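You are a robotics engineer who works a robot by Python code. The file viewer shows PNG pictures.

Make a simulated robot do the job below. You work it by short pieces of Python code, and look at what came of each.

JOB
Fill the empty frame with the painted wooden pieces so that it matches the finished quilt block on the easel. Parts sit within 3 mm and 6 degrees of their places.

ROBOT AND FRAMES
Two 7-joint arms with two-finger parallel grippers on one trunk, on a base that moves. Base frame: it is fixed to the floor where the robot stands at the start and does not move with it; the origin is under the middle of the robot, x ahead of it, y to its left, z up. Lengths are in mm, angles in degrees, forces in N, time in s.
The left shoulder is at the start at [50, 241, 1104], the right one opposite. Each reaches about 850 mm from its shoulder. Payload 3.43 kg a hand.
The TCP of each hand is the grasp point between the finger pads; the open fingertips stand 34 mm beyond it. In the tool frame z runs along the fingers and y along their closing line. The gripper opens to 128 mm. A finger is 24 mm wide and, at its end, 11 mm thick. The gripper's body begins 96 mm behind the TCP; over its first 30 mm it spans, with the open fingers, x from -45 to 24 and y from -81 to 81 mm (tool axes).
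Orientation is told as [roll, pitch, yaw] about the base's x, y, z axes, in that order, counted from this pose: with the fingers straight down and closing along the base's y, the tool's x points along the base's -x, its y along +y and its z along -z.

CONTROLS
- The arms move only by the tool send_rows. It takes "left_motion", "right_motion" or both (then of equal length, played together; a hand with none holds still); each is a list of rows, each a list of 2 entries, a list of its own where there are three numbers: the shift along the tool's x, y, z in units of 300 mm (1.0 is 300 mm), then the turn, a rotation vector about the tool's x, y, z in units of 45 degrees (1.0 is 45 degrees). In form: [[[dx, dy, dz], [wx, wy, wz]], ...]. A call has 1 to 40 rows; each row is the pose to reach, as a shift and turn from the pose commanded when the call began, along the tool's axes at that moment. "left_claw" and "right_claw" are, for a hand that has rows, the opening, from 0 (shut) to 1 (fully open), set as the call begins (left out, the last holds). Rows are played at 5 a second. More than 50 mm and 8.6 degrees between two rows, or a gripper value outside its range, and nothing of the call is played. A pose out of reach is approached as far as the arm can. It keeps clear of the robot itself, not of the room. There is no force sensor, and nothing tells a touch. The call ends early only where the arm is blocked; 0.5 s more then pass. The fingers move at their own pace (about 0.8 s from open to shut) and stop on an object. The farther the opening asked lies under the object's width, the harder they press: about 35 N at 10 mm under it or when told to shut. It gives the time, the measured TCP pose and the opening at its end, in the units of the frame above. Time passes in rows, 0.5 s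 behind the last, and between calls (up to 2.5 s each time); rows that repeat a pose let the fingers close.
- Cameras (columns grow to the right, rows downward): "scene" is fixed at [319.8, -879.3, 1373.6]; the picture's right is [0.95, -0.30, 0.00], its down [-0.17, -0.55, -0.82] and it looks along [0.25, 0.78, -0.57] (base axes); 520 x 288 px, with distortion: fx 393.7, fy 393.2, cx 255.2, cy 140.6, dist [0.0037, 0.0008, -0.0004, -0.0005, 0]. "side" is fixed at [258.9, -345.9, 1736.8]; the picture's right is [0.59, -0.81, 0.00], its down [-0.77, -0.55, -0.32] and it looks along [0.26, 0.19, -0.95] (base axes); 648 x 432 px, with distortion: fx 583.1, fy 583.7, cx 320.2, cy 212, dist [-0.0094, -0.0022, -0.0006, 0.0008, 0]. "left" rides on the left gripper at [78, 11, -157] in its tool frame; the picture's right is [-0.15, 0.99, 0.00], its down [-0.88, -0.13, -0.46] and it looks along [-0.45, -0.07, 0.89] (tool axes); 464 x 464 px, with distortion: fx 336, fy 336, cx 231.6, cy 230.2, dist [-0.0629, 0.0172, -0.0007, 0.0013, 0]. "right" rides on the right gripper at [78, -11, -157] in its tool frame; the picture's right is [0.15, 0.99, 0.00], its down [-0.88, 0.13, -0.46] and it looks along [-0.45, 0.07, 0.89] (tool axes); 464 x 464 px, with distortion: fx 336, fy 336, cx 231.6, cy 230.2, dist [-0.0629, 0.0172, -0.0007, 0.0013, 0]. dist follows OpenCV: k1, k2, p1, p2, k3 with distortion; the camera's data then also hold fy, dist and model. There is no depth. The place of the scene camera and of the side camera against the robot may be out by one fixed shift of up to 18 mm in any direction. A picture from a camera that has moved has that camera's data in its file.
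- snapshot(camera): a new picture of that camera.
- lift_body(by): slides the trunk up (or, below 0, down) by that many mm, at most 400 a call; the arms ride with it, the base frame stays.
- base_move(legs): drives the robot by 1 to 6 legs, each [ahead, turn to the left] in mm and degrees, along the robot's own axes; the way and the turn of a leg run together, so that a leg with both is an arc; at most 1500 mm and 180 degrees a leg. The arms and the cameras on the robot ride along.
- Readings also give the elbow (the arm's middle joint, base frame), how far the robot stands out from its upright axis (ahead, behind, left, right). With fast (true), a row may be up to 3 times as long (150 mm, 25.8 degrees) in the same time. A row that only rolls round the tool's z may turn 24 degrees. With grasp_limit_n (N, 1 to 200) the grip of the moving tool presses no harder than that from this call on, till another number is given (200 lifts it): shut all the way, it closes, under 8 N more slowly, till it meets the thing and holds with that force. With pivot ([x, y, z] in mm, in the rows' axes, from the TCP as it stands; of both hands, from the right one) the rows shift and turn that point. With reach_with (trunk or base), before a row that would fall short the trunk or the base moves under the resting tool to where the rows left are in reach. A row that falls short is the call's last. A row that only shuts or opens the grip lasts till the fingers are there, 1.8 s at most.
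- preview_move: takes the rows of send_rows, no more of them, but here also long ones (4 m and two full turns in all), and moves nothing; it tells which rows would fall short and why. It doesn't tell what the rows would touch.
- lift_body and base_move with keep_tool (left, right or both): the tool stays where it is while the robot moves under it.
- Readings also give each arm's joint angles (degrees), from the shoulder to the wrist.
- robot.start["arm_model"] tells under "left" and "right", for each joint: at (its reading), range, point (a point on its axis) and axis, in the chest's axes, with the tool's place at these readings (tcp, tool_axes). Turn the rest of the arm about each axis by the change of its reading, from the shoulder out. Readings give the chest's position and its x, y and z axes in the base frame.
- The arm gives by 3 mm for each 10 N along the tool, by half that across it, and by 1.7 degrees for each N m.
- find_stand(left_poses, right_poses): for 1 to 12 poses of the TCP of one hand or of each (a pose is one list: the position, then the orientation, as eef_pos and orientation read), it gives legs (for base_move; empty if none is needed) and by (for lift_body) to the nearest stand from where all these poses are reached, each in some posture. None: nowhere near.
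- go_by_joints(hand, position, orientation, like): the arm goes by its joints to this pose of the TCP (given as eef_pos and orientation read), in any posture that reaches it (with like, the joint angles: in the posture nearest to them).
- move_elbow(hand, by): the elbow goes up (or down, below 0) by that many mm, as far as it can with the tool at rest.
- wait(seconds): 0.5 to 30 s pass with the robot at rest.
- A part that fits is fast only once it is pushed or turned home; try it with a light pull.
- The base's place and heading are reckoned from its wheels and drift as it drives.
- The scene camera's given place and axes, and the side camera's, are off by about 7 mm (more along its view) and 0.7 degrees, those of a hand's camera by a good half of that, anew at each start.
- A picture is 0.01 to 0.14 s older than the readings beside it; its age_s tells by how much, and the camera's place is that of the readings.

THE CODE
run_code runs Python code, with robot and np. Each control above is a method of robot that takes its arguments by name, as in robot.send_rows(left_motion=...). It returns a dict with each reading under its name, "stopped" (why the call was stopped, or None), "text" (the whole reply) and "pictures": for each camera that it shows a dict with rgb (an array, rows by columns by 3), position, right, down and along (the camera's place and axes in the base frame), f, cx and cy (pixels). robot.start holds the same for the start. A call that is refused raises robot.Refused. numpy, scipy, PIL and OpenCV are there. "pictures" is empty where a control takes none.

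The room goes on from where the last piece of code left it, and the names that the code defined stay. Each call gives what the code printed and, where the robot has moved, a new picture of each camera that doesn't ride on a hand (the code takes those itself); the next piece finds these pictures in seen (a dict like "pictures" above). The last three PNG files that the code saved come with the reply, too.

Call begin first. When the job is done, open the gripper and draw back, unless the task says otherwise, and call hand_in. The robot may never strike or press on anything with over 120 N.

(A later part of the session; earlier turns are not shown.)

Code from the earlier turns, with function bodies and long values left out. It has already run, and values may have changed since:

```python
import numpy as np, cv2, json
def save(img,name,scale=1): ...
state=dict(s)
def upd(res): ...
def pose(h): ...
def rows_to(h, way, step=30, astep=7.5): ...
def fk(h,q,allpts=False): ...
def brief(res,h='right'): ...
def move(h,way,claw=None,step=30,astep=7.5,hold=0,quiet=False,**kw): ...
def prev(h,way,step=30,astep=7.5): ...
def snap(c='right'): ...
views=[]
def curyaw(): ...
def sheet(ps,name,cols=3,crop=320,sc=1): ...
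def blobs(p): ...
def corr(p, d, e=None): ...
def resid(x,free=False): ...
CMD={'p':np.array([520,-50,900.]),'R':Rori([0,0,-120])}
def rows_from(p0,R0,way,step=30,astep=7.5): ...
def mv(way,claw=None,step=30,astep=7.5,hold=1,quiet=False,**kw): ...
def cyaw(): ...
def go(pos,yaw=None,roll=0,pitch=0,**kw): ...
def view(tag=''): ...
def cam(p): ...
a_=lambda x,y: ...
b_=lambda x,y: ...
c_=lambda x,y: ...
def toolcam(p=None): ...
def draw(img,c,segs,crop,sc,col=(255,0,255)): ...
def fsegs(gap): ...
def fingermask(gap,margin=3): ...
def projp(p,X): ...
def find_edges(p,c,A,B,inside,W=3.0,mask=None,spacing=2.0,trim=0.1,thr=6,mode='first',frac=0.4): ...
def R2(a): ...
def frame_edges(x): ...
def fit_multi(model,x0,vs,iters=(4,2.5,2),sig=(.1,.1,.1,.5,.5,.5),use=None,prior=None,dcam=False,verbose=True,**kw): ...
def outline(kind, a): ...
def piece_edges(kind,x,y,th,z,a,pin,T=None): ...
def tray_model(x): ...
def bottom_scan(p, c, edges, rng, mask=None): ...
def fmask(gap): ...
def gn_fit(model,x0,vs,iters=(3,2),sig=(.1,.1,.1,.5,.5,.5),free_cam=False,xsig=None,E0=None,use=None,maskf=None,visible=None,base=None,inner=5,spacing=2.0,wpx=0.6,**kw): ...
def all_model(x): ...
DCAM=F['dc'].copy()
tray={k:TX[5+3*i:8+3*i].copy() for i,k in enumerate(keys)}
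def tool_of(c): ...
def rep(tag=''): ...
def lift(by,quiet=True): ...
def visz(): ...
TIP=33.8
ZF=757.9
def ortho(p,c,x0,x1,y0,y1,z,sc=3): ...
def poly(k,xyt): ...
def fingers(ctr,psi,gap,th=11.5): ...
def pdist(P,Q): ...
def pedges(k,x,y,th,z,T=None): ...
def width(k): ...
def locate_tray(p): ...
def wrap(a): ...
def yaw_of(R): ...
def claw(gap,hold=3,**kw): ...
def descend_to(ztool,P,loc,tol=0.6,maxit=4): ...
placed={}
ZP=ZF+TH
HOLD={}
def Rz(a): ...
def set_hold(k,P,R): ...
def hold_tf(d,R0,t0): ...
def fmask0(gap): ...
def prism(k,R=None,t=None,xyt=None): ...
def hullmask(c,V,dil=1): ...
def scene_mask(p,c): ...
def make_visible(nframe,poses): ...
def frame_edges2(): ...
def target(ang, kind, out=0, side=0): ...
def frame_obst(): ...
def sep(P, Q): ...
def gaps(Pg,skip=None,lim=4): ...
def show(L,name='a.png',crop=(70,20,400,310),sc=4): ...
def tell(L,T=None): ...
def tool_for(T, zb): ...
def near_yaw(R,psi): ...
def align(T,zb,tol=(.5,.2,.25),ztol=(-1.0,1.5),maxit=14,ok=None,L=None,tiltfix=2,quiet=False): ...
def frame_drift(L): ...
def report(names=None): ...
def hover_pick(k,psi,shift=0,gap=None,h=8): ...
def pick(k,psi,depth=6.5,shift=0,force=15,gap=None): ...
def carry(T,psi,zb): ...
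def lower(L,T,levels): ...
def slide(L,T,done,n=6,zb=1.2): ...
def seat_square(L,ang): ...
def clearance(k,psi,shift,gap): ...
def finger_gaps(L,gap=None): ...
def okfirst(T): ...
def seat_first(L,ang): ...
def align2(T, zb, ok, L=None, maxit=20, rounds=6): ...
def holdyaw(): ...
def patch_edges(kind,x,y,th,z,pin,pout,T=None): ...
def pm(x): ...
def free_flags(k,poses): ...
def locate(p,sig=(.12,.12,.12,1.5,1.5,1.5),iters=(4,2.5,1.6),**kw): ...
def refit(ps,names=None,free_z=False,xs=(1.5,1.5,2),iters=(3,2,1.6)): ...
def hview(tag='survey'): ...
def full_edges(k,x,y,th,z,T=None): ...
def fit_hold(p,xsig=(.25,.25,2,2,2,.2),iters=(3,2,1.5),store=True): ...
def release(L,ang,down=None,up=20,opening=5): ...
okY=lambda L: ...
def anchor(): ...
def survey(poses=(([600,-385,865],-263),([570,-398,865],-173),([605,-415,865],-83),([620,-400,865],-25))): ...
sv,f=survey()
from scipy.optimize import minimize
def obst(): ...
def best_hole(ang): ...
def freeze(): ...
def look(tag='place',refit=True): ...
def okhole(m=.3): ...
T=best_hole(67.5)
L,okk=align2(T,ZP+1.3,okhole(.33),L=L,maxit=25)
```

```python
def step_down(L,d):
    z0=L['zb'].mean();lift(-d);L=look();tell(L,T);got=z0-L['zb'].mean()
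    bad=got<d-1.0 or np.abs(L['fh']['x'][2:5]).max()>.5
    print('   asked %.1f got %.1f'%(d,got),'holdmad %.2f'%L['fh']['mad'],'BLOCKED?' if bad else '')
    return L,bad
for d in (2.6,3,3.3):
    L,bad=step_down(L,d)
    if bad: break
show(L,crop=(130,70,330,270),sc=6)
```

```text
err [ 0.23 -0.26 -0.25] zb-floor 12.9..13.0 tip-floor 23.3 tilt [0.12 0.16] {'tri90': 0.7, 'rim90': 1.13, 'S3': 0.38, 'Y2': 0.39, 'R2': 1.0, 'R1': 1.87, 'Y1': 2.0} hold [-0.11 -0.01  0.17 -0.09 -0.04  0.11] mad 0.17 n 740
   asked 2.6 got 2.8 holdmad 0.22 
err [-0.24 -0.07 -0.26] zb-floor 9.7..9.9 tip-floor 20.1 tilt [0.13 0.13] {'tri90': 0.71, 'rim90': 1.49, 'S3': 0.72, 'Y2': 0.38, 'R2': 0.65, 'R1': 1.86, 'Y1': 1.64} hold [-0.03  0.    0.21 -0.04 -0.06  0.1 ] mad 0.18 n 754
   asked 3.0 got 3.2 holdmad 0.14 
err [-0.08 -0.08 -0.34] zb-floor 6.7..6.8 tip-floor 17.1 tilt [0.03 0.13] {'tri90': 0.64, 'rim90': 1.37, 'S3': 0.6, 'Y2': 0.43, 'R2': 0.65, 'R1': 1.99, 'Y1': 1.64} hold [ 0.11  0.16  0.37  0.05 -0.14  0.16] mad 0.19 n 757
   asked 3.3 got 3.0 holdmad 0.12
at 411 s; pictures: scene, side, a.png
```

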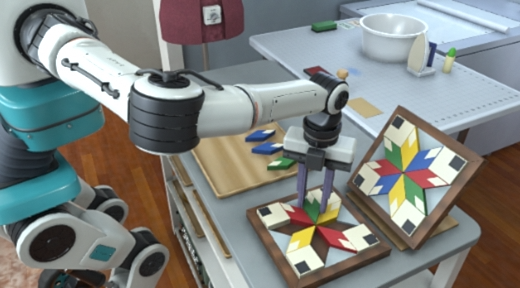

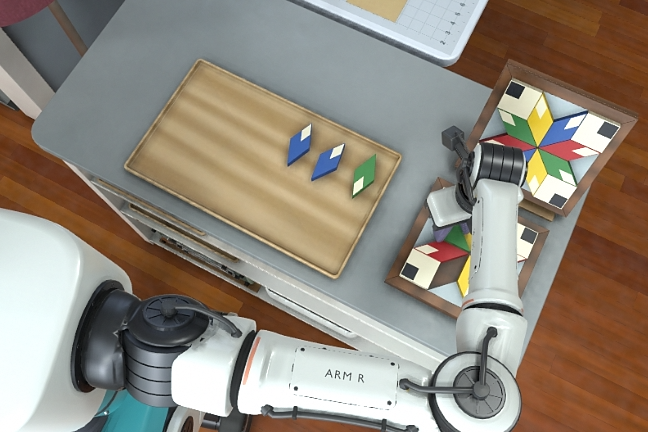

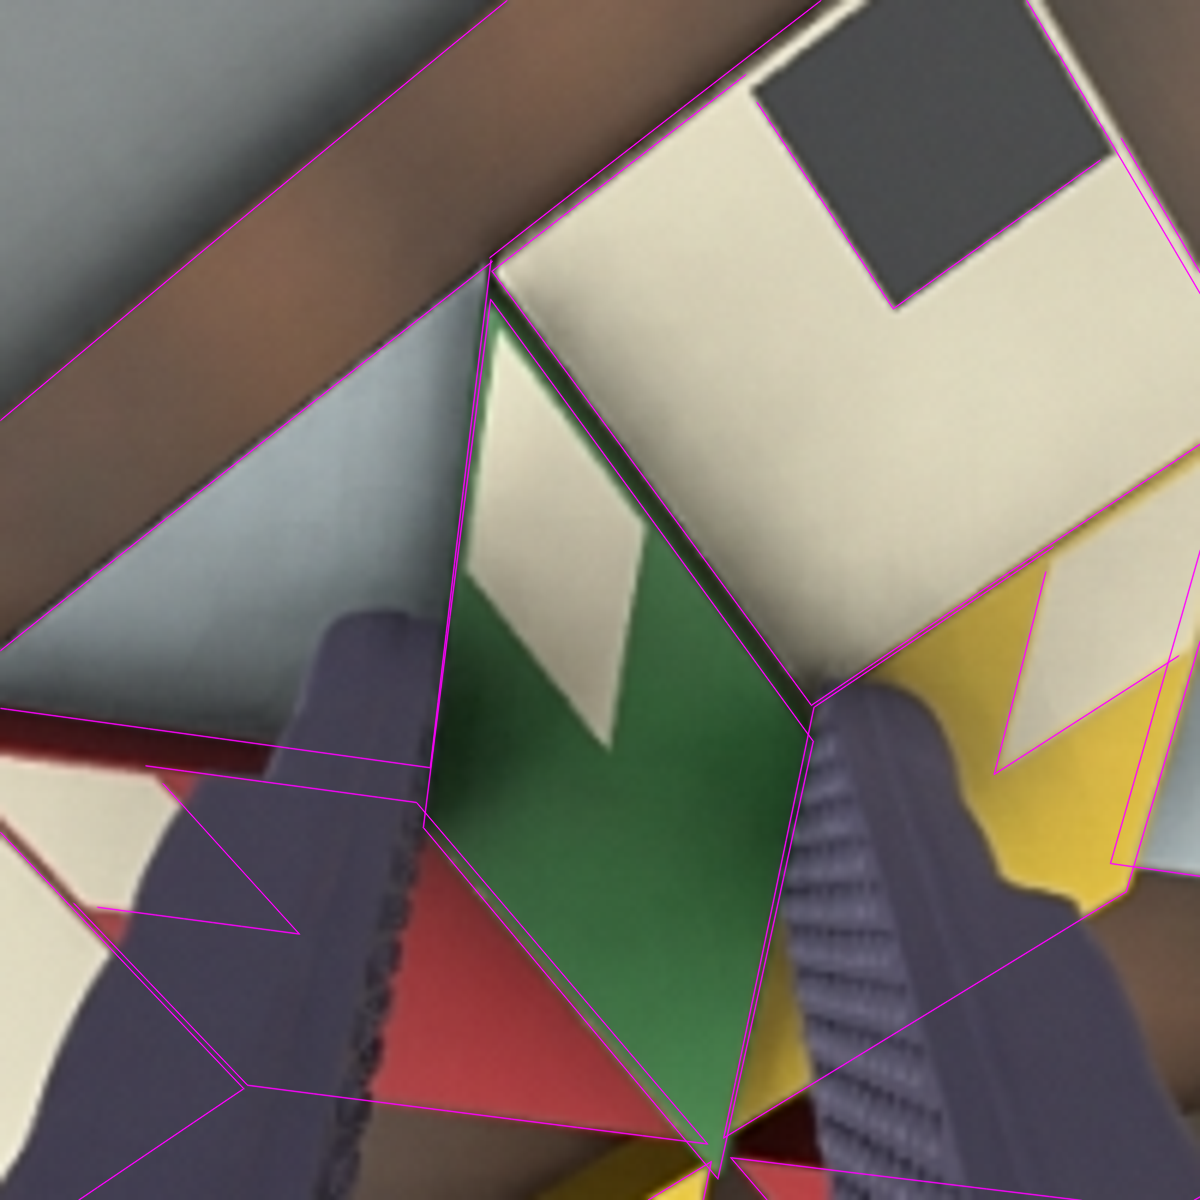

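```python
L,bad=step_down(L,L['tipz']-ZP-0.45)
if not bad:
    f=release(L,67.5)
    show(dict(p=views[-1],c=corr(views[-1],DCAM,f['E'][1])),crop=(130,50,330,250),sc=6)
    save(np.hstack([L['p']['rgb'][90:280,150:320],views[-2]['rgb'][90:280,150:320]]),'b.png',4)
```

```text
err [-0.12 -0.16 -0.22] zb-floor 4.6..4.9 tip-floor 15.1 tilt [0.19 0.11] {'tri90': 0.75, 'rim90': 1.4, 'S3': 0.63, 'Y2': 0.36, 'R2': 0.8, 'R1': 1.8, 'Y1': 1.79} hold [-0.03 -0.23  0.1   0.04 -0.01 -0.06] mad 0.19 n 761
   asked 2.1 got 2.0 holdmad 0.14 
dz {'G1': -0.6} mad 0.16 gap 40.5
G1 67.5 off [ 0.52 -0.14] = 0.53 mm, -0.44 deg {'tri90': 0.3, 'rim90': 0.65, 'S3': 0.32, 'Y2': 0.76, 'R2': 0.88, 'R1': 2.35, 'Y1': 2.25}
at 414 s; pictures: scene, side, a.png, b.png
```

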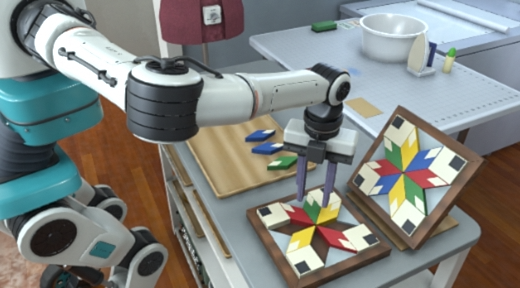

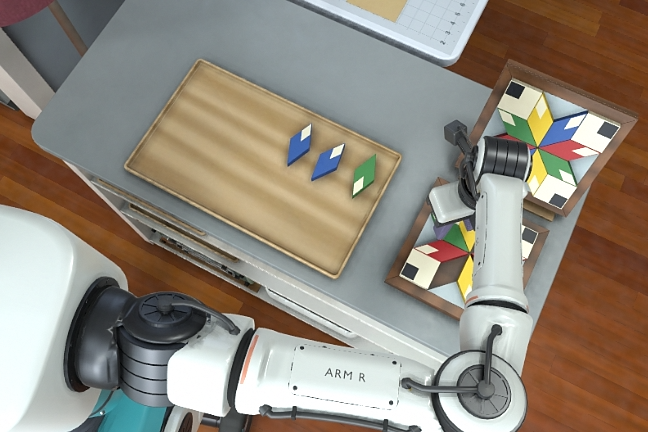

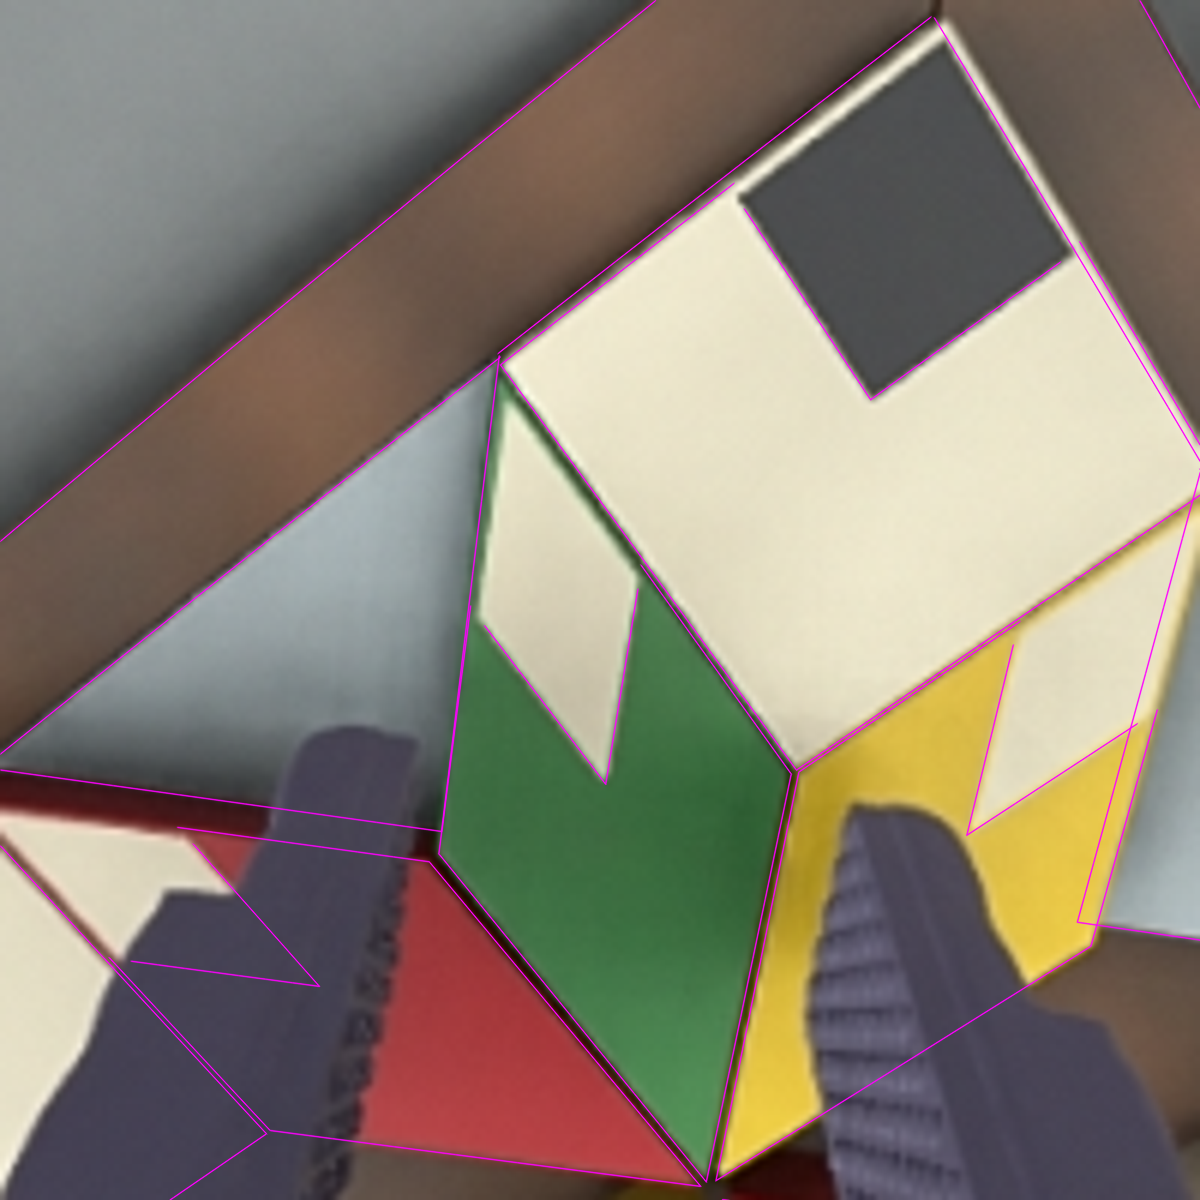

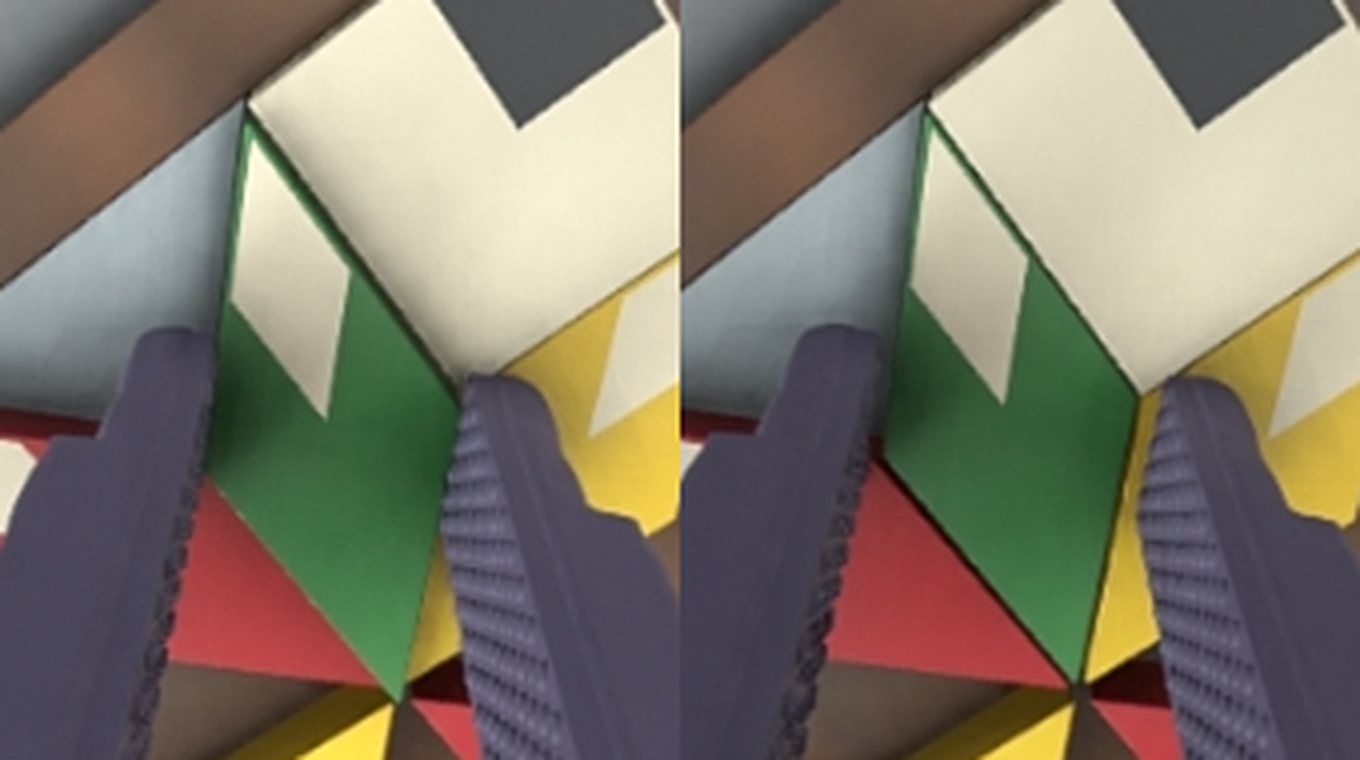

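```python
sv,f=survey((([605,-415,865],-83),([570,-398,865],-173),([600,-385,865],-263)))
pick('B2',tray['B2'][2]-22.5-180,depth=4.0);print('hold yaw',holdyaw())
freeze();T=best_hole(337.5);print(gaps(poly('D',T),lim=2))
L=carry(T,-217.8,ZP+9)
L,okk=align2(T,ZP+1.3,okhole(.35),L=L,maxit=25);print(okk,state['right_elbow']);show(L,crop=(130,70,330,270),sc=6)
```

```text
mad 0.13461945241079493
S4 315 off [0.32 0.07] = 0.33 mm, -0.03 deg {'tri0': 0.6, 'rim0': -0.01, 'tri270': 0.67, 'rim270': 0.09, 'R1': 0.3}
S2 135 off [ 0.15 -0.04] = 0.15 mm, -0.06 deg {'tri90': 0.46, 'rim90': 0.12, 'tri180': 0.57, 'rim180': 0.18, 'R2': 0.48}
S3 45 off [ 0.47 -0.17] = 0.50 mm, -0.00 deg {'tri0': 0.62, 'rim0': -0.17, 'tri90': 0.86, 'rim90': 0.07, 'Y2': 0.31, 'G1': 0.42}
S1 225 off [0.14 0.25] = 0.29 mm, 0.01 deg {'tri180': 0.74, 'rim180': 0.36, 'tri270': 0.32, 'rim270': -0.0, 'Y1': 0.54}
Y2 22.5 off [0.78 0.28] = 0.83 mm, 0.09 deg {'tri0': 0.38, 'rim0': 0.35, 'S3': 0.31, 'R2': 2.08, 'R1': 2.48, 'Y1': 1.63, 'G1': 0.88}
R2 112.5 off [0.41 0.03] = 0.41 mm, 0.17 deg {'tri90': 0.28, 'rim90': 0.62, 'S2': 0.48, 'Y2': 2.08, 'R1': 1.38, 'Y1': 2.23, 'G1': 0.84}
R1 292.5 off [0.63 0.22] = 0.67 mm, 0.34 deg {'tri270': 0.35, 'rim270': 0.54, 'S4': 0.3, 'Y2': 2.48, 'R2': 1.38, 'Y1': 2.06, 'G1': 2.47}
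Y1 202.5 off [0.58 0.2 ] = 0.61 mm, 0.09 deg {'tri180': 0.38, 'rim180': 0.5, 'S1': 0.54, 'Y2': 1.63, 'R2': 2.23, 'R1': 2.06, 'G1': 2.41}
G1 67.5 off [ 0.63 -0.14] = 0.64 mm, -0.52 deg {'tri90': 0.25, 'rim90': 0.57, 'S3': 0.42, 'Y2': 0.88, 'R2': 0.84, 'R1': 2.47, 'Y1': 2.41}
{'S4': -0.07, 'S2': 0.04, 'S3': -0.14, 'S1': -0.1, 'Y2': -0.08, 'R2': 0.05, 'R1': -0.35, 'Y1': 0.07, 'G1': 0.23}
err [ 3.27  1.27 -3.08] [ 0.22 -0.26 -0.39] mad 0.16 n 296 q7 80.9
err [-0.23 -0.45 -0.3 ] [-0.15  0.2   0.02] mad 0.18 n 284 q7 80.9
  lift -12.3 depth 3.65 [ -0.22   0.11 164.65]
gap 35.5
hold [-0.06  0.09  0.07 -0.   -0.72  0.14] mad 0.09 [-1.23  0.22 30.28]
hold [-0.11  0.16  0.07 -0.05 -0.72  0.21] mad 0.11 [-1.28  0.22 30.35]
hold yaw -157.52476911768514
{'tri0': 0.62, 'rim0': 1.42, 'S4': 1.12, 'Y2': 1.08, 'R2': 1.59, 'R1': 0.62, 'Y1': 1.78, 'G1': 1.86}
t 438.1 cmd [ 648.25 -408.78  826.25] yaw -217.8 err [ 0.55  1.68 -2.55] [-0.14 -0.02  0.26] gap 35.5 q [39.8, 89.9, -50.8, 76.8, -87.6, 79.2, 48.5] 
err [1.22 0.39 0.46] zb-floor 21.4..21.6 tip-floor 32.5 tilt [ 0.37 -0.12] {'tri0': -0.55, 'rim0': 0.0, 'S4': 0.95, 'Y2': 1.21, 'R2': 2.08, 'R1': 1.4} hold [-0.1  -0.18 -0.11 -0.01  0.08 -0.04] mad 0.18 n 697
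err [1.22 0.39 0.46] zb-floor 21.4..21.6 tip-floor 32.5 tilt [ 0.37 -0.12] {'tri0': -0.55, 'rim0': 0.0, 'S4': 0.95, 'Y2': 1.21, 'R2': 2.08, 'R1': 1.4} hold [-0.1  -0.18 -0.11 -0.01  0.08 -0.04] mad 0.18 n 697
err [-0.07 -0.74  0.47] zb-floor 18.1..18.4 tip-floor 29.3 tilt [ 0.44 -0.12] {'tri0': 0.98, 'rim0': 1.63, 'S4': 0.41, 'Y2': 1.76, 'R1': -0.16, 'Y1': 1.36} hold [-0.09 -0.14 -0.1  -0.01  0.06 -0.02] mad 0.18 n 703
err [-0.2  -0.88 -0.04] zb-floor 17.9..18.2 tip-floor 29.1 tilt [ 0.45 -0.14] {'tri0': 1.5, 'rim0': 1.95, 'S4': 0.37, 'Y2': 1.78, 'R1': -0.27, 'Y1': 1.13} hold [-0.13 -0.17 -0.1  -0.01  0.06 -0.03] mad 0.16 n 707
err [-0.09  0.08 -0.03] zb-floor 18.9..19.2 tip-floor 30.1 tilt [ 0.45 -0.12] {'tri0': 0.58, 'rim0': 1.48, 'S4': 1.23, 'Y2': 0.95, 'R2': 1.45, 'R1': 0.66, 'Y1': 1.84, 'G1': 1.72} hold [-0.1  -0.18 -0.1  -0.01  0.07 -0.03] mad 0.18 n 704
err [-0.15  0.14 -0.04] zb-floor 16.6..17.0 tip-floor 27.9 tilt [ 0.43 -0.17] {'tri0': 0.55, 'rim0': 1.52, 'S4': 1.3, 'Y2': 0.87, 'R2': 1.37, 'R1': 0.69, 'Y1': 1.88, 'G1': 1.64} hold [-0.14 -0.14 -0.08 -0.05  0.07  0.  ] mad 0.18 n 709
 after step: err [-0.28  0.06 -0.03] zb-floor 15.5..15.8 tip-floor 26.7 tilt [ 0.46 -0.14] {'tri0': 0.67, 'rim0': 1.66, 'S4': 1.27, 'Y2': 0.9, 'R2': 1.4, 'R1': 0.56, 'Y1': 1.75, 'G1': 1.68} hold [-0.11 -0.12 -0.09 -0.05  0.07  0.01] mad 0.19 n 710
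True [354.3, -444.1, 1116.7]
at 441 s; pictures: scene, side, h.png, a.png
```

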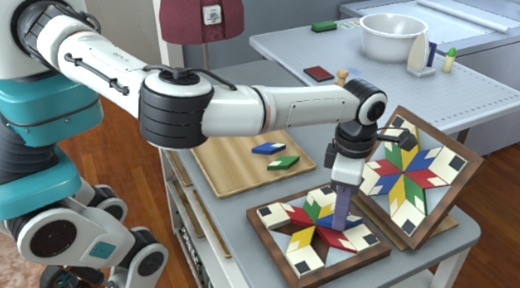

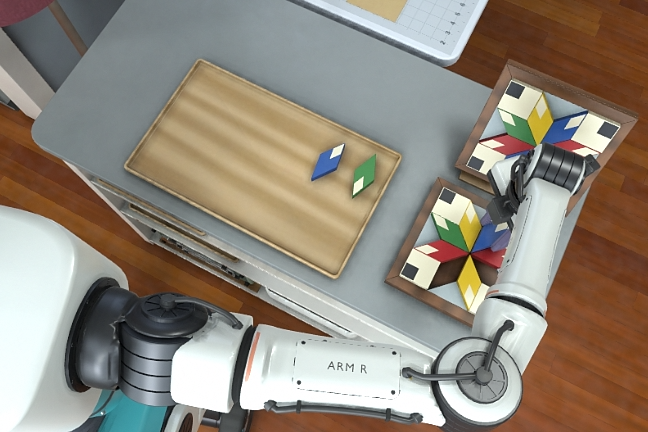

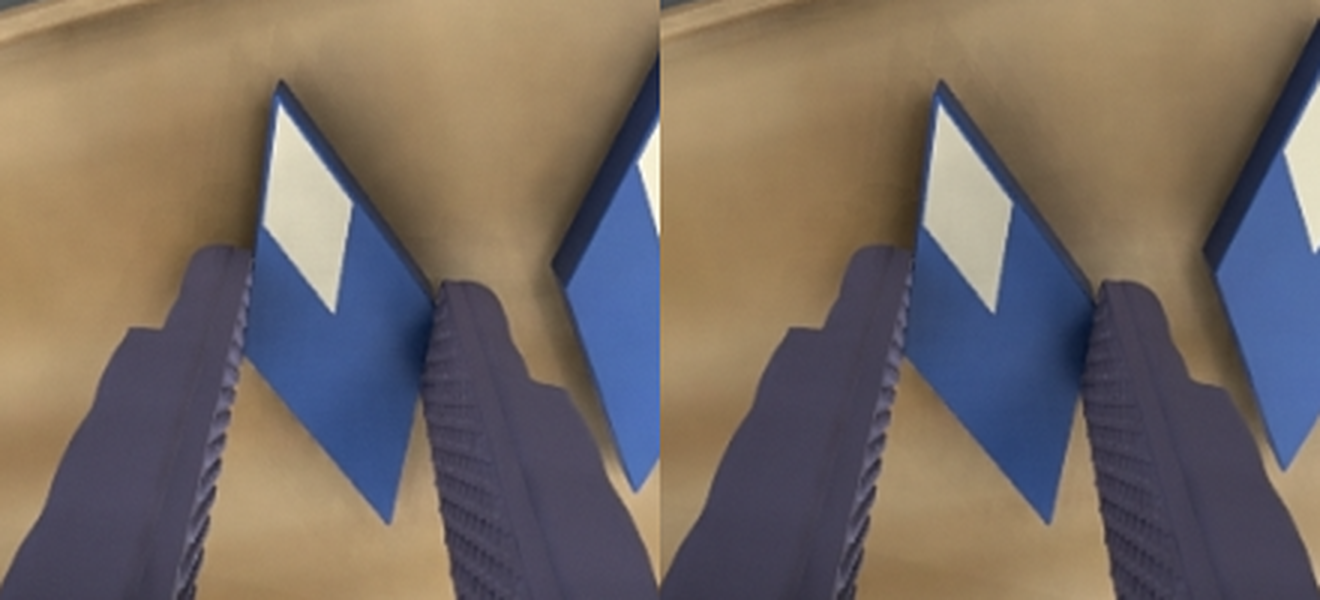

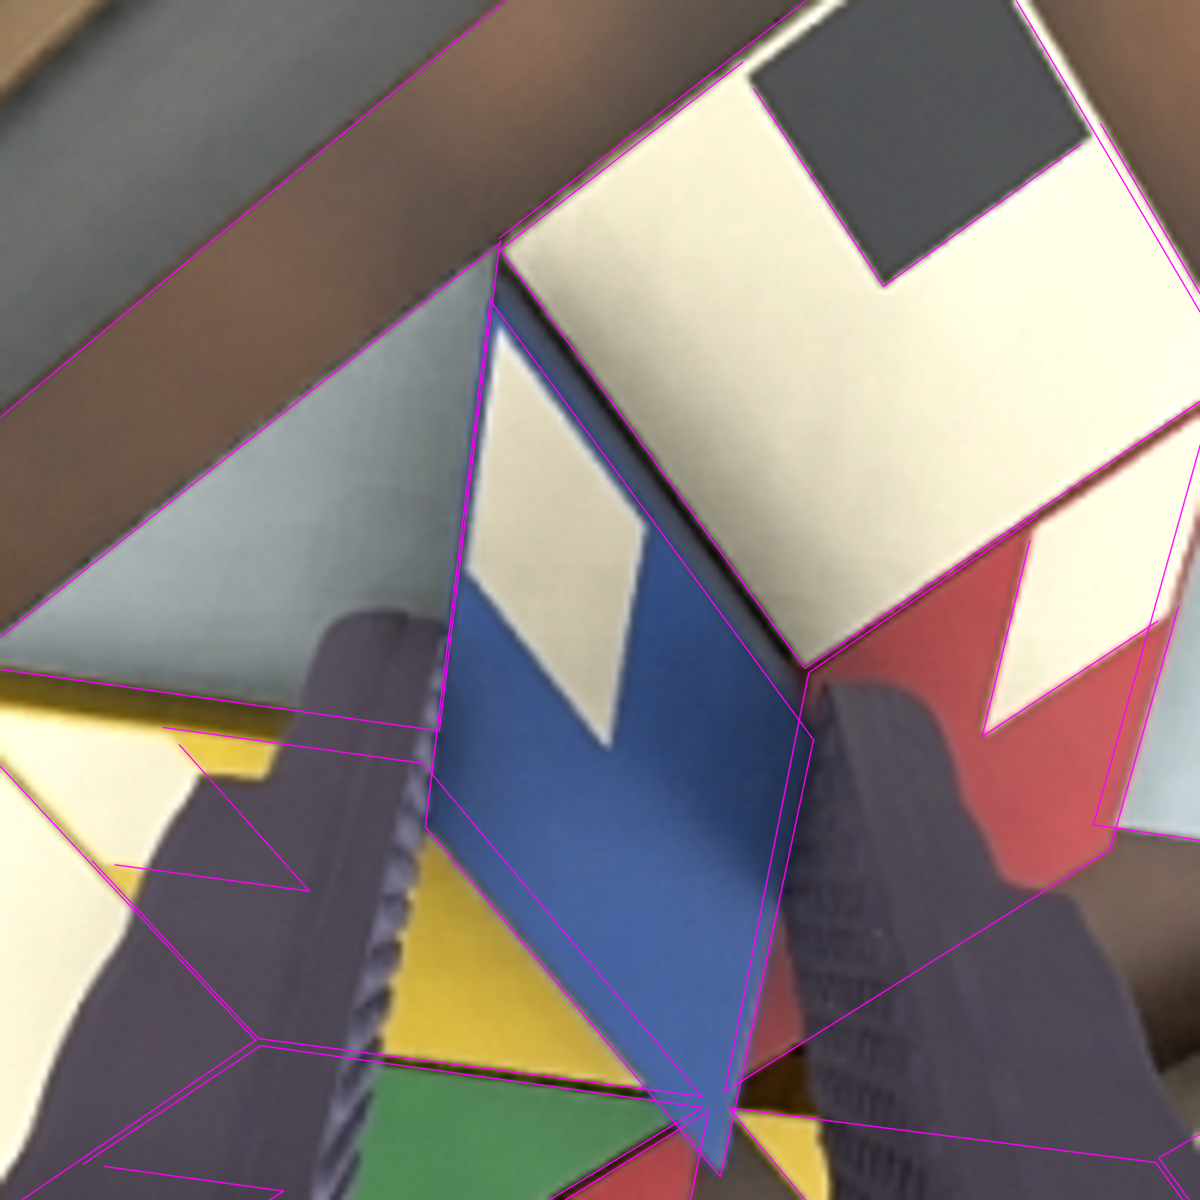

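```python
def insert(L,ang):
    for zb in (13,10,6.8):
        L,bad=step_down(L,L['zb'].min()-ZF-zb)
        if bad: show(L,crop=(130,70,330,270),sc=6);return L,False
    tr='tri%d'%((ang+22.5)%360)
    if L['gaps'][tr]<.1: print('too near the triangle');show(L,crop=(130,70,330,270),sc=6);return L,False
    L,bad=step_down(L,max(1.1,L['tipz']-ZP-0.45))
    if bad: show(L,crop=(130,70,330,270),sc=6);return L,False
    f=release(L,ang)
    show(dict(p=views[-1],c=corr(views[-1],DCAM,f['E'][1])),crop=(130,50,330,250),sc=5)
    save(np.hstack([L['p']['rgb'][90:280,150:320],views[-2]['rgb'][90:280,150:320]]),'b.png',4)
    return L,True
L,done=insert(L,337.5);print(done)
```

```text
err [-0.31  0.07 -0.04] zb-floor 13.2..13.5 tip-floor 24.4 tilt [ 0.47 -0.12] {'tri0': 0.67, 'rim0': 1.69, 'S4': 1.29, 'Y2': 0.86, 'R2': 1.37, 'R1': 0.56, 'Y1': 1.76, 'G1': 1.64} hold [-0.14 -0.09 -0.08 -0.08  0.07  0.04] mad 0.19 n 713
   asked 2.5 got 2.3 holdmad 0.14 
err [-0.36  0.09 -0.04] zb-floor 9.9..10.2 tip-floor 21.1 tilt [ 0.41 -0.14] {'tri0': 0.67, 'rim0': 1.73, 'S4': 1.33, 'Y2': 0.83, 'R2': 1.34, 'R1': 0.56, 'Y1': 1.76, 'G1': 1.61} hold [-0.12 -0.14 -0.07 -0.05  0.07 -0.  ] mad 0.18 n 718
   asked 3.2 got 3.3 holdmad 0.10 
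err [-0.36 -0.08 -0.05] zb-floor 7.5..7.8 tip-floor 18.7 tilt [ 0.39 -0.15] {'tri0': 0.82, 'rim0': 1.8, 'S4': 1.17, 'Y2': 0.98, 'R2': 1.48, 'R1': 0.41, 'Y1': 1.61, 'G1': 1.75} hold [-0.09 -0.19 -0.07  0.01  0.06 -0.06] mad 0.19 n 724
   asked 3.1 got 2.4 holdmad 0.10 
err [-0.23  0.01 -0.11] zb-floor 3.7..3.9 tip-floor 14.8 tilt [ 0.37 -0.1 ] {'tri0': 0.69, 'rim0': 1.67, 'S4': 1.16, 'Y2': 0.9, 'R2': 1.4, 'R1': 0.53, 'Y1': 1.79, 'G1': 1.67} hold [ 0.04 -0.06  0.03  0.06 -0.   -0.03] mad 0.19 n 729
   asked 3.7 got 3.9 holdmad 0.09 
dz {'B2': -0.73} mad 0.19 gap 40.6
B2 337.5 off [-0.07  0.15] = 0.17 mm, -0.38 deg {'tri0': 0.27, 'rim0': 1.06, 'S4': 0.81, 'Y2': 0.85, 'R2': 1.55, 'R1': 0.87, 'Y1': 2.38, 'G1': 1.66}
True
at 447 s; pictures: scene, side, a.png, b.png
```

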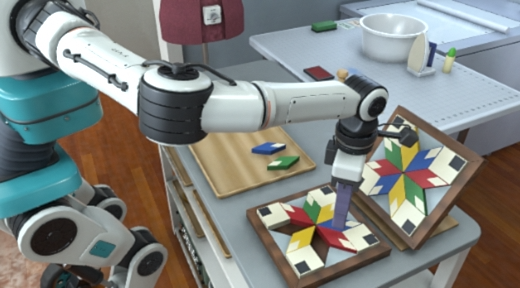

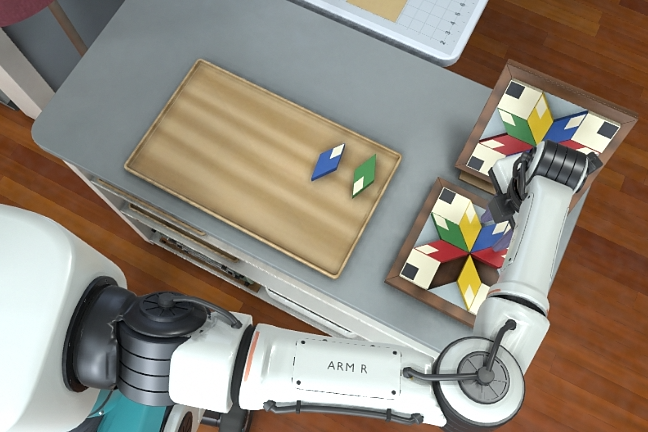

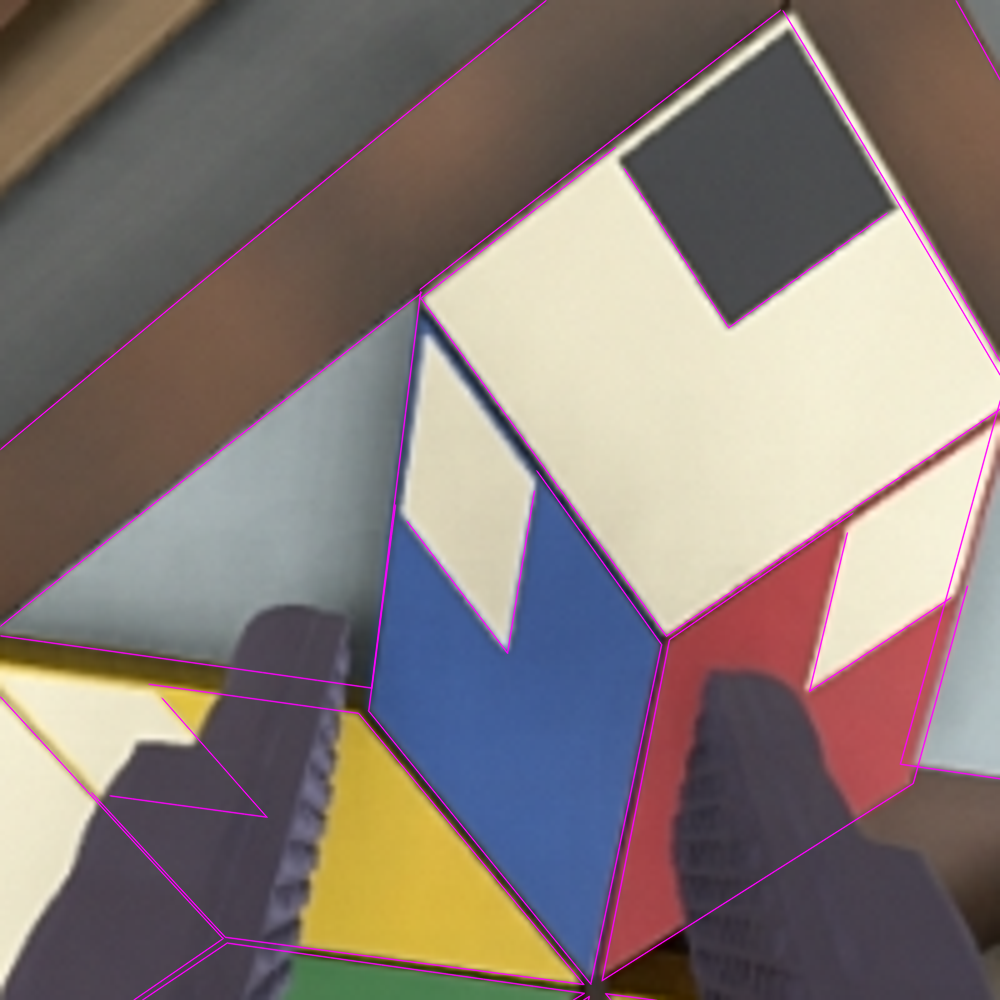

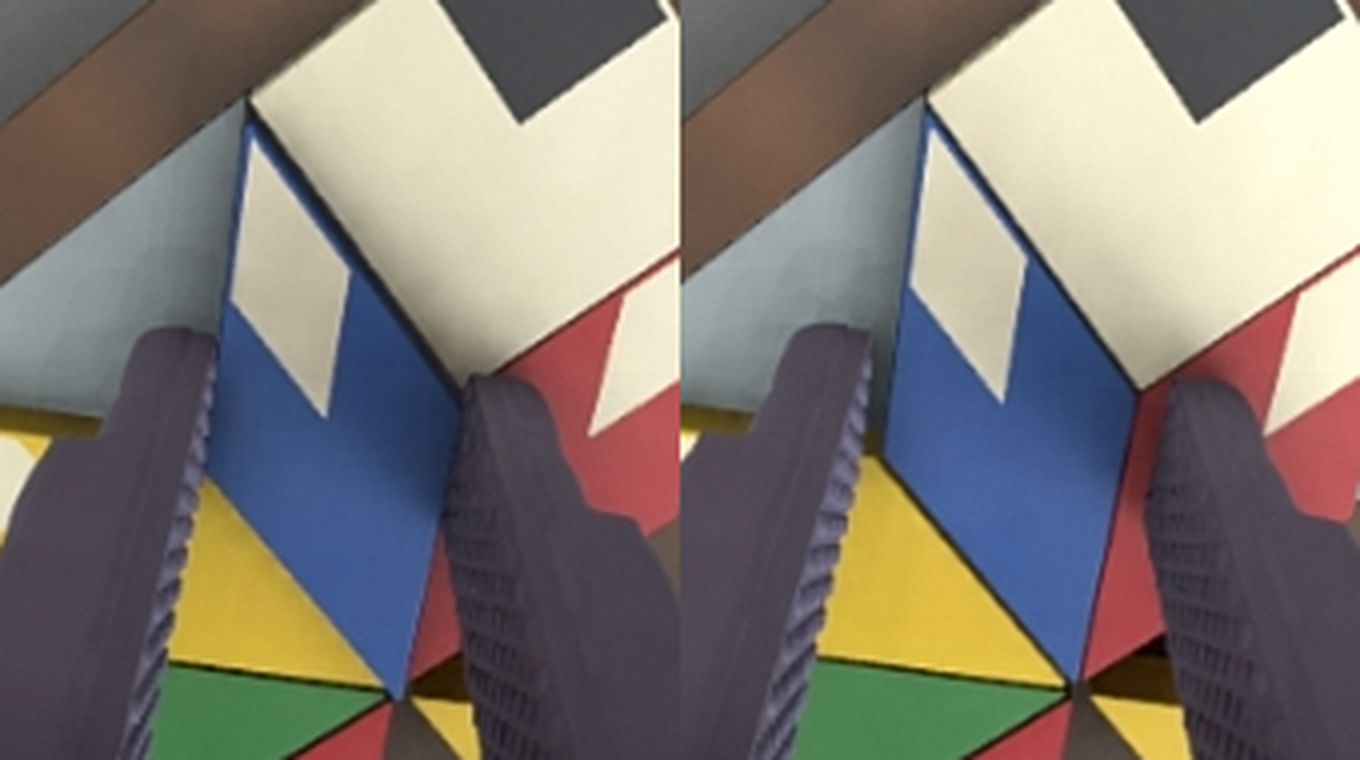

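```python
sv,f=survey((([600,-385,865],-263),([570,-398,865],-173),([605,-415,865],-83)))
pick('B1',tray['B1'][2]-22.5-180,depth=4.0);print('hold yaw',holdyaw())
freeze();T=best_hole(157.5);print(gaps(poly('D',T),lim=2))
L=carry(T,-37.8,ZP+9)
L,okk=align2(T,ZP+1.3,okhole(.35),L=L,maxit=25);print(okk,state['right_elbow']);show(L,crop=(130,70,330,270),sc=6)
```

```text
mad 0.1448202093602679
S4 315 off [0.15 0.22] = 0.26 mm, -0.00 deg {'tri0': 0.36, 'rim0': 0.02, 'tri270': 0.71, 'rim270': 0.33, 'R1': 0.31, 'B2': 0.7}
S2 135 off [ 0.15 -0.03] = 0.16 mm, -0.10 deg {'tri90': 0.46, 'rim90': 0.11, 'tri180': 0.58, 'rim180': 0.15, 'R2': 0.5}
S3 45 off [ 0.46 -0.15] = 0.49 mm, -0.02 deg {'tri0': 0.62, 'rim0': -0.16, 'tri90': 0.85, 'rim90': 0.05, 'Y2': 0.26, 'G1': 0.44}
S1 225 off [0.13 0.24] = 0.27 mm, 0.02 deg {'tri180': 0.73, 'rim180': 0.36, 'tri270': 0.32, 'rim270': 0.01, 'Y1': 0.52}
Y2 22.5 off [0.86 0.39] = 0.94 mm, -0.07 deg {'tri0': 0.42, 'rim0': 0.27, 'S3': 0.26, 'R2': 2.03, 'R1': 1.94, 'Y1': 1.9, 'G1': 0.82, 'B2': 1.46}
R2 112.5 off [0.36 0.01] = 0.36 mm, 0.16 deg {'tri90': 0.28, 'rim90': 0.66, 'S2': 0.5, 'Y2': 2.03, 'R1': 1.39, 'Y1': 2.23, 'G1': 0.85, 'B2': 1.8}
R1 292.5 off [0.04 0.66] = 0.66 mm, 0.08 deg {'tri270': 1.01, 'rim270': 1.18, 'S4': 0.31, 'Y2': 1.94, 'R2': 1.39, 'Y1': 2.44, 'G1': 2.11, 'B2': 0.21}
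Y1 202.5 off [0.59 0.2 ] = 0.63 mm, 0.10 deg {'tri180': 0.38, 'rim180': 0.49, 'S1': 0.52, 'Y2': 1.9, 'R2': 2.23, 'R1': 2.44, 'G1': 2.38, 'B2': 1.91}
G1 67.5 off [ 0.62 -0.15] = 0.64 mm, -0.48 deg {'tri90': 0.27, 'rim90': 0.57, 'S3': 0.44, 'Y2': 0.82, 'R2': 0.85, 'R1': 2.11, 'Y1': 2.38, 'B2': 2.08}
B2 337.5 off [-0.04  0.01] = 0.04 mm, 0.08 deg {'tri0': 0.38, 'rim0': 0.94, 'S4': 0.7, 'Y2': 1.46, 'R2': 1.8, 'R1': 0.21, 'Y1': 1.91, 'G1': 2.08}
{'S4': 0.01, 'S2': 0.09, 'S3': -0.15, 'S1': -0.09, 'Y2': 0.13, 'R2': 0.15, 'R1': -0.5, 'Y1': 0.15, 'G1': 0.2, 'B2': 0.31}
err [ 2.64  0.66 -3.74] [-0.16 -0.16 -0.2 ] mad 0.24 n 251 q7 88.8
err [ 0.23 -0.72 -0.58] [ 0.03  0.16 -0.26] mad 0.23 n 255 q7 88.8
  lift -12.6 depth 3.53 [ -0.15   0.28 151.71]
gap 35.7
hold [ 0.01  0.15 -0.19 -0.01 -0.83  0.14] mad 0.09 [-0.16  0.21 30.41]
hold [-0.07  0.18 -0.21 -0.08 -0.81  0.2 ] mad 0.12 [-0.23  0.23 30.47]
hold yaw -157.5050102163928
{'tri180': 0.68, 'rim180': 1.28, 'S2': 0.82, 'R2': 0.67, 'R1': 1.59, 'Y1': 1.15, 'G1': 1.62, 'B2': 0.84}
t 474.0 cmd [ 555.05 -382.76  826.37] yaw -37.8 err [-1.35  1.06  1.13] [-0.3   0.1   0.18] gap 35.7 q [46.2, 106.8, -69.5, 103.5, -83.4, 66.4, -120.3] 
err [1.57 0.32 0.21] zb-floor 23.4..23.6 tip-floor 34.8 tilt [0.09 0.1 ] {'tri180': -0.38, 'rim180': -0.36, 'S2': 0.49, 'R2': 1.56, 'Y1': 1.51, 'B2': 1.31} hold [ 0.03  0.37  0.22 -0.04 -0.09  0.28] mad 0.27 n 707
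err [1.57 0.32 0.21] zb-floor 23.4..23.6 tip-floor 34.8 tilt [0.09 0.1 ] {'tri180': -0.38, 'rim180': -0.36, 'S2': 0.49, 'R2': 1.56, 'Y1': 1.51, 'B2': 1.31} hold [ 0.03  0.37  0.22 -0.04 -0.09  0.28] mad 0.27 n 707
err [-1.04  0.81  0.19] zb-floor 17.6..17.7 tip-floor 28.9 tilt [0.09 0.04] {'tri180': 0.18, 'rim180': 1.87, 'S2': 1.95, 'R2': 1.03, 'R1': 0.89, 'Y1': 0.06, 'G1': 1.83, 'B2': 0.71} hold [ 0.03  0.31  0.2  -0.04 -0.09  0.24] mad 0.30 n 740
err [ 0.96 -0.34  0.22] zb-floor 17.4..17.8 tip-floor 28.8 tilt [0.19 0.2 ] {'tri180': 0.45, 'rim180': 0.45, 'S2': 0.11, 'Y2': 2.14, 'R2': 0.7, 'Y1': 1.88, 'G1': 1.74, 'B2': 1.7} hold [ 0.02  0.26  0.19 -0.04 -0.07  0.23] mad 0.26 n 712
err [1.01 0.64 0.22] zb-floor 17.3..17.6 tip-floor 28.7 tilt [0.1  0.14] {'tri180': -0.47, 'rim180': 0.04, 'S2': 1.0, 'R2': 1.63, 'Y1': 1.0, 'B2': 1.31} hold [ 0.02  0.27  0.21 -0.04 -0.08  0.24] mad 0.28 n 714
err [ 0.09 -0.51 -0.12] zb-floor 17.3..17.6 tip-floor 28.7 tilt [-0.18  0.24] {'tri180': 1.1, 'rim180': 1.43, 'S2': 0.31, 'Y2': 1.77, 'R2': 0.22, 'R1': 1.6, 'Y1': 1.56, 'G1': 1.28, 'B2': 1.25} hold [ 0.02  0.26  0.2  -0.06 -0.07  0.25] mad 0.27 n 722
err [ 0.32  0.35 -0.1 ] zb-floor 17.1..17.4 tip-floor 28.5 tilt [-0.18  0.25] {'tri180': 0.22, 'rim180': 0.89, 'S2': 1.03, 'R2': 1.1, 'R1': 2.05, 'Y1': 0.87, 'G1': 2.14, 'B2': 1.03} hold [ 0.02  0.28  0.21 -0.05 -0.08  0.24] mad 0.28 n 719
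err [ 0.34  0.53 -0.14] zb-floor 17.1..17.4 tip-floor 28.5 tilt [-0.16  0.25] {'tri180': 0.04, 'rim180': 0.81, 'S2': 1.16, 'R2': 1.28, 'R1': 2.16, 'Y1': 0.68, 'B2': 1.23} hold [ 0.03  0.28  0.22 -0.04 -0.08  0.24] mad 0.27 n 719
err [ 0.34  0.48 -0.13] zb-floor 17.1..17.4 tip-floor 28.5 tilt [-0.16  0.25] {'tri180': 0.09, 'rim180': 0.83, 'S2': 1.12, 'R2': 1.23, 'R1': 2.13, 'Y1': 0.74, 'B2': 1.18} hold [ 0.02  0.28  0.21 -0.04 -0.08  0.24] mad 0.28 n 718
err [ 0.26 -0.52 -0.13] zb-floor 17.0..17.4 tip-floor 28.4 tilt [-0.14  0.26] {'tri180': 1.04, 'rim180': 1.29, 'S2': 0.23, 'Y2': 1.82, 'R2': 0.27, 'R1': 1.67, 'Y1': 1.63, 'G1': 1.34, 'B2': 1.32} hold [ 0.02  0.24  0.19 -0.06 -0.06  0.24] mad 0.29 n 723
err [-0.69 -0.47  0.41] zb-floor 17.9..18.2 tip-floor 29.3 tilt [-0.16  0.24] {'tri180': 1.06, 'rim180': 1.97, 'S2': 0.61, 'Y2': 1.09, 'R2': -0.18, 'R1': 1.68, 'Y1': 1.34, 'G1': 0.62, 'B2': 1.32} hold [ 0.02  0.28  0.2  -0.07 -0.06  0.27] mad 0.28 n 734
err [ 0.28 -0.67 -0.09] zb-floor 17.9..18.2 tip-floor 29.3 tilt [-0.19  0.22] {'tri180': 1.18, 'rim180': 1.31, 'S2': 0.1, 'Y2': 1.66, 'R2': 0.14, 'R1': 1.85, 'Y1': 1.81, 'G1': 1.17, 'B2': 1.51} hold [ 0.02  0.27  0.2  -0.06 -0.06  0.26] mad 0.28 n 721
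err [-0.61  1.28 -0.07] zb-floor 17.8..18.1 tip-floor 29.2 tilt [-0.17  0.21] {'tri180': -0.28, 'rim180': 1.38, 'R2': 1.61, 'R1': 1.54, 'Y1': -0.32, 'B2': 1.51} hold [ 0.03  0.29  0.2  -0.04 -0.08  0.24] mad 0.28 n 734
err [ 0.32  0.06 -0.09] zb-floor 17.8..18.0 tip-floor 29.1 tilt [-0.19  0.2 ] {'tri180': 0.49, 'rim180': 1.0, 'S2': 0.77, 'R2': 0.84, 'R1': 1.94, 'Y1': 1.14, 'G1': 1.87, 'B2': 0.84} hold [ 0.03  0.3   0.22 -0.05 -0.08  0.25] mad 0.29 n 716
 after step: err [ 0.28  0.2  -0.1 ] zb-floor 15.6..16.0 tip-floor 27.0 tilt [-0.14  0.28] {'tri180': 0.37, 'rim180': 0.98, 'S2': 0.9, 'R2': 0.95, 'R1': 1.96, 'Y1': 1.0, 'G1': 1.99, 'B2': 0.88} hold [ 0.03  0.27  0.21 -0.04 -0.08  0.23] mad 0.28 n 722
True [292.2, -464.1, 1178.7]
at 481 s; pictures: scene, side, h.png, a.png
```

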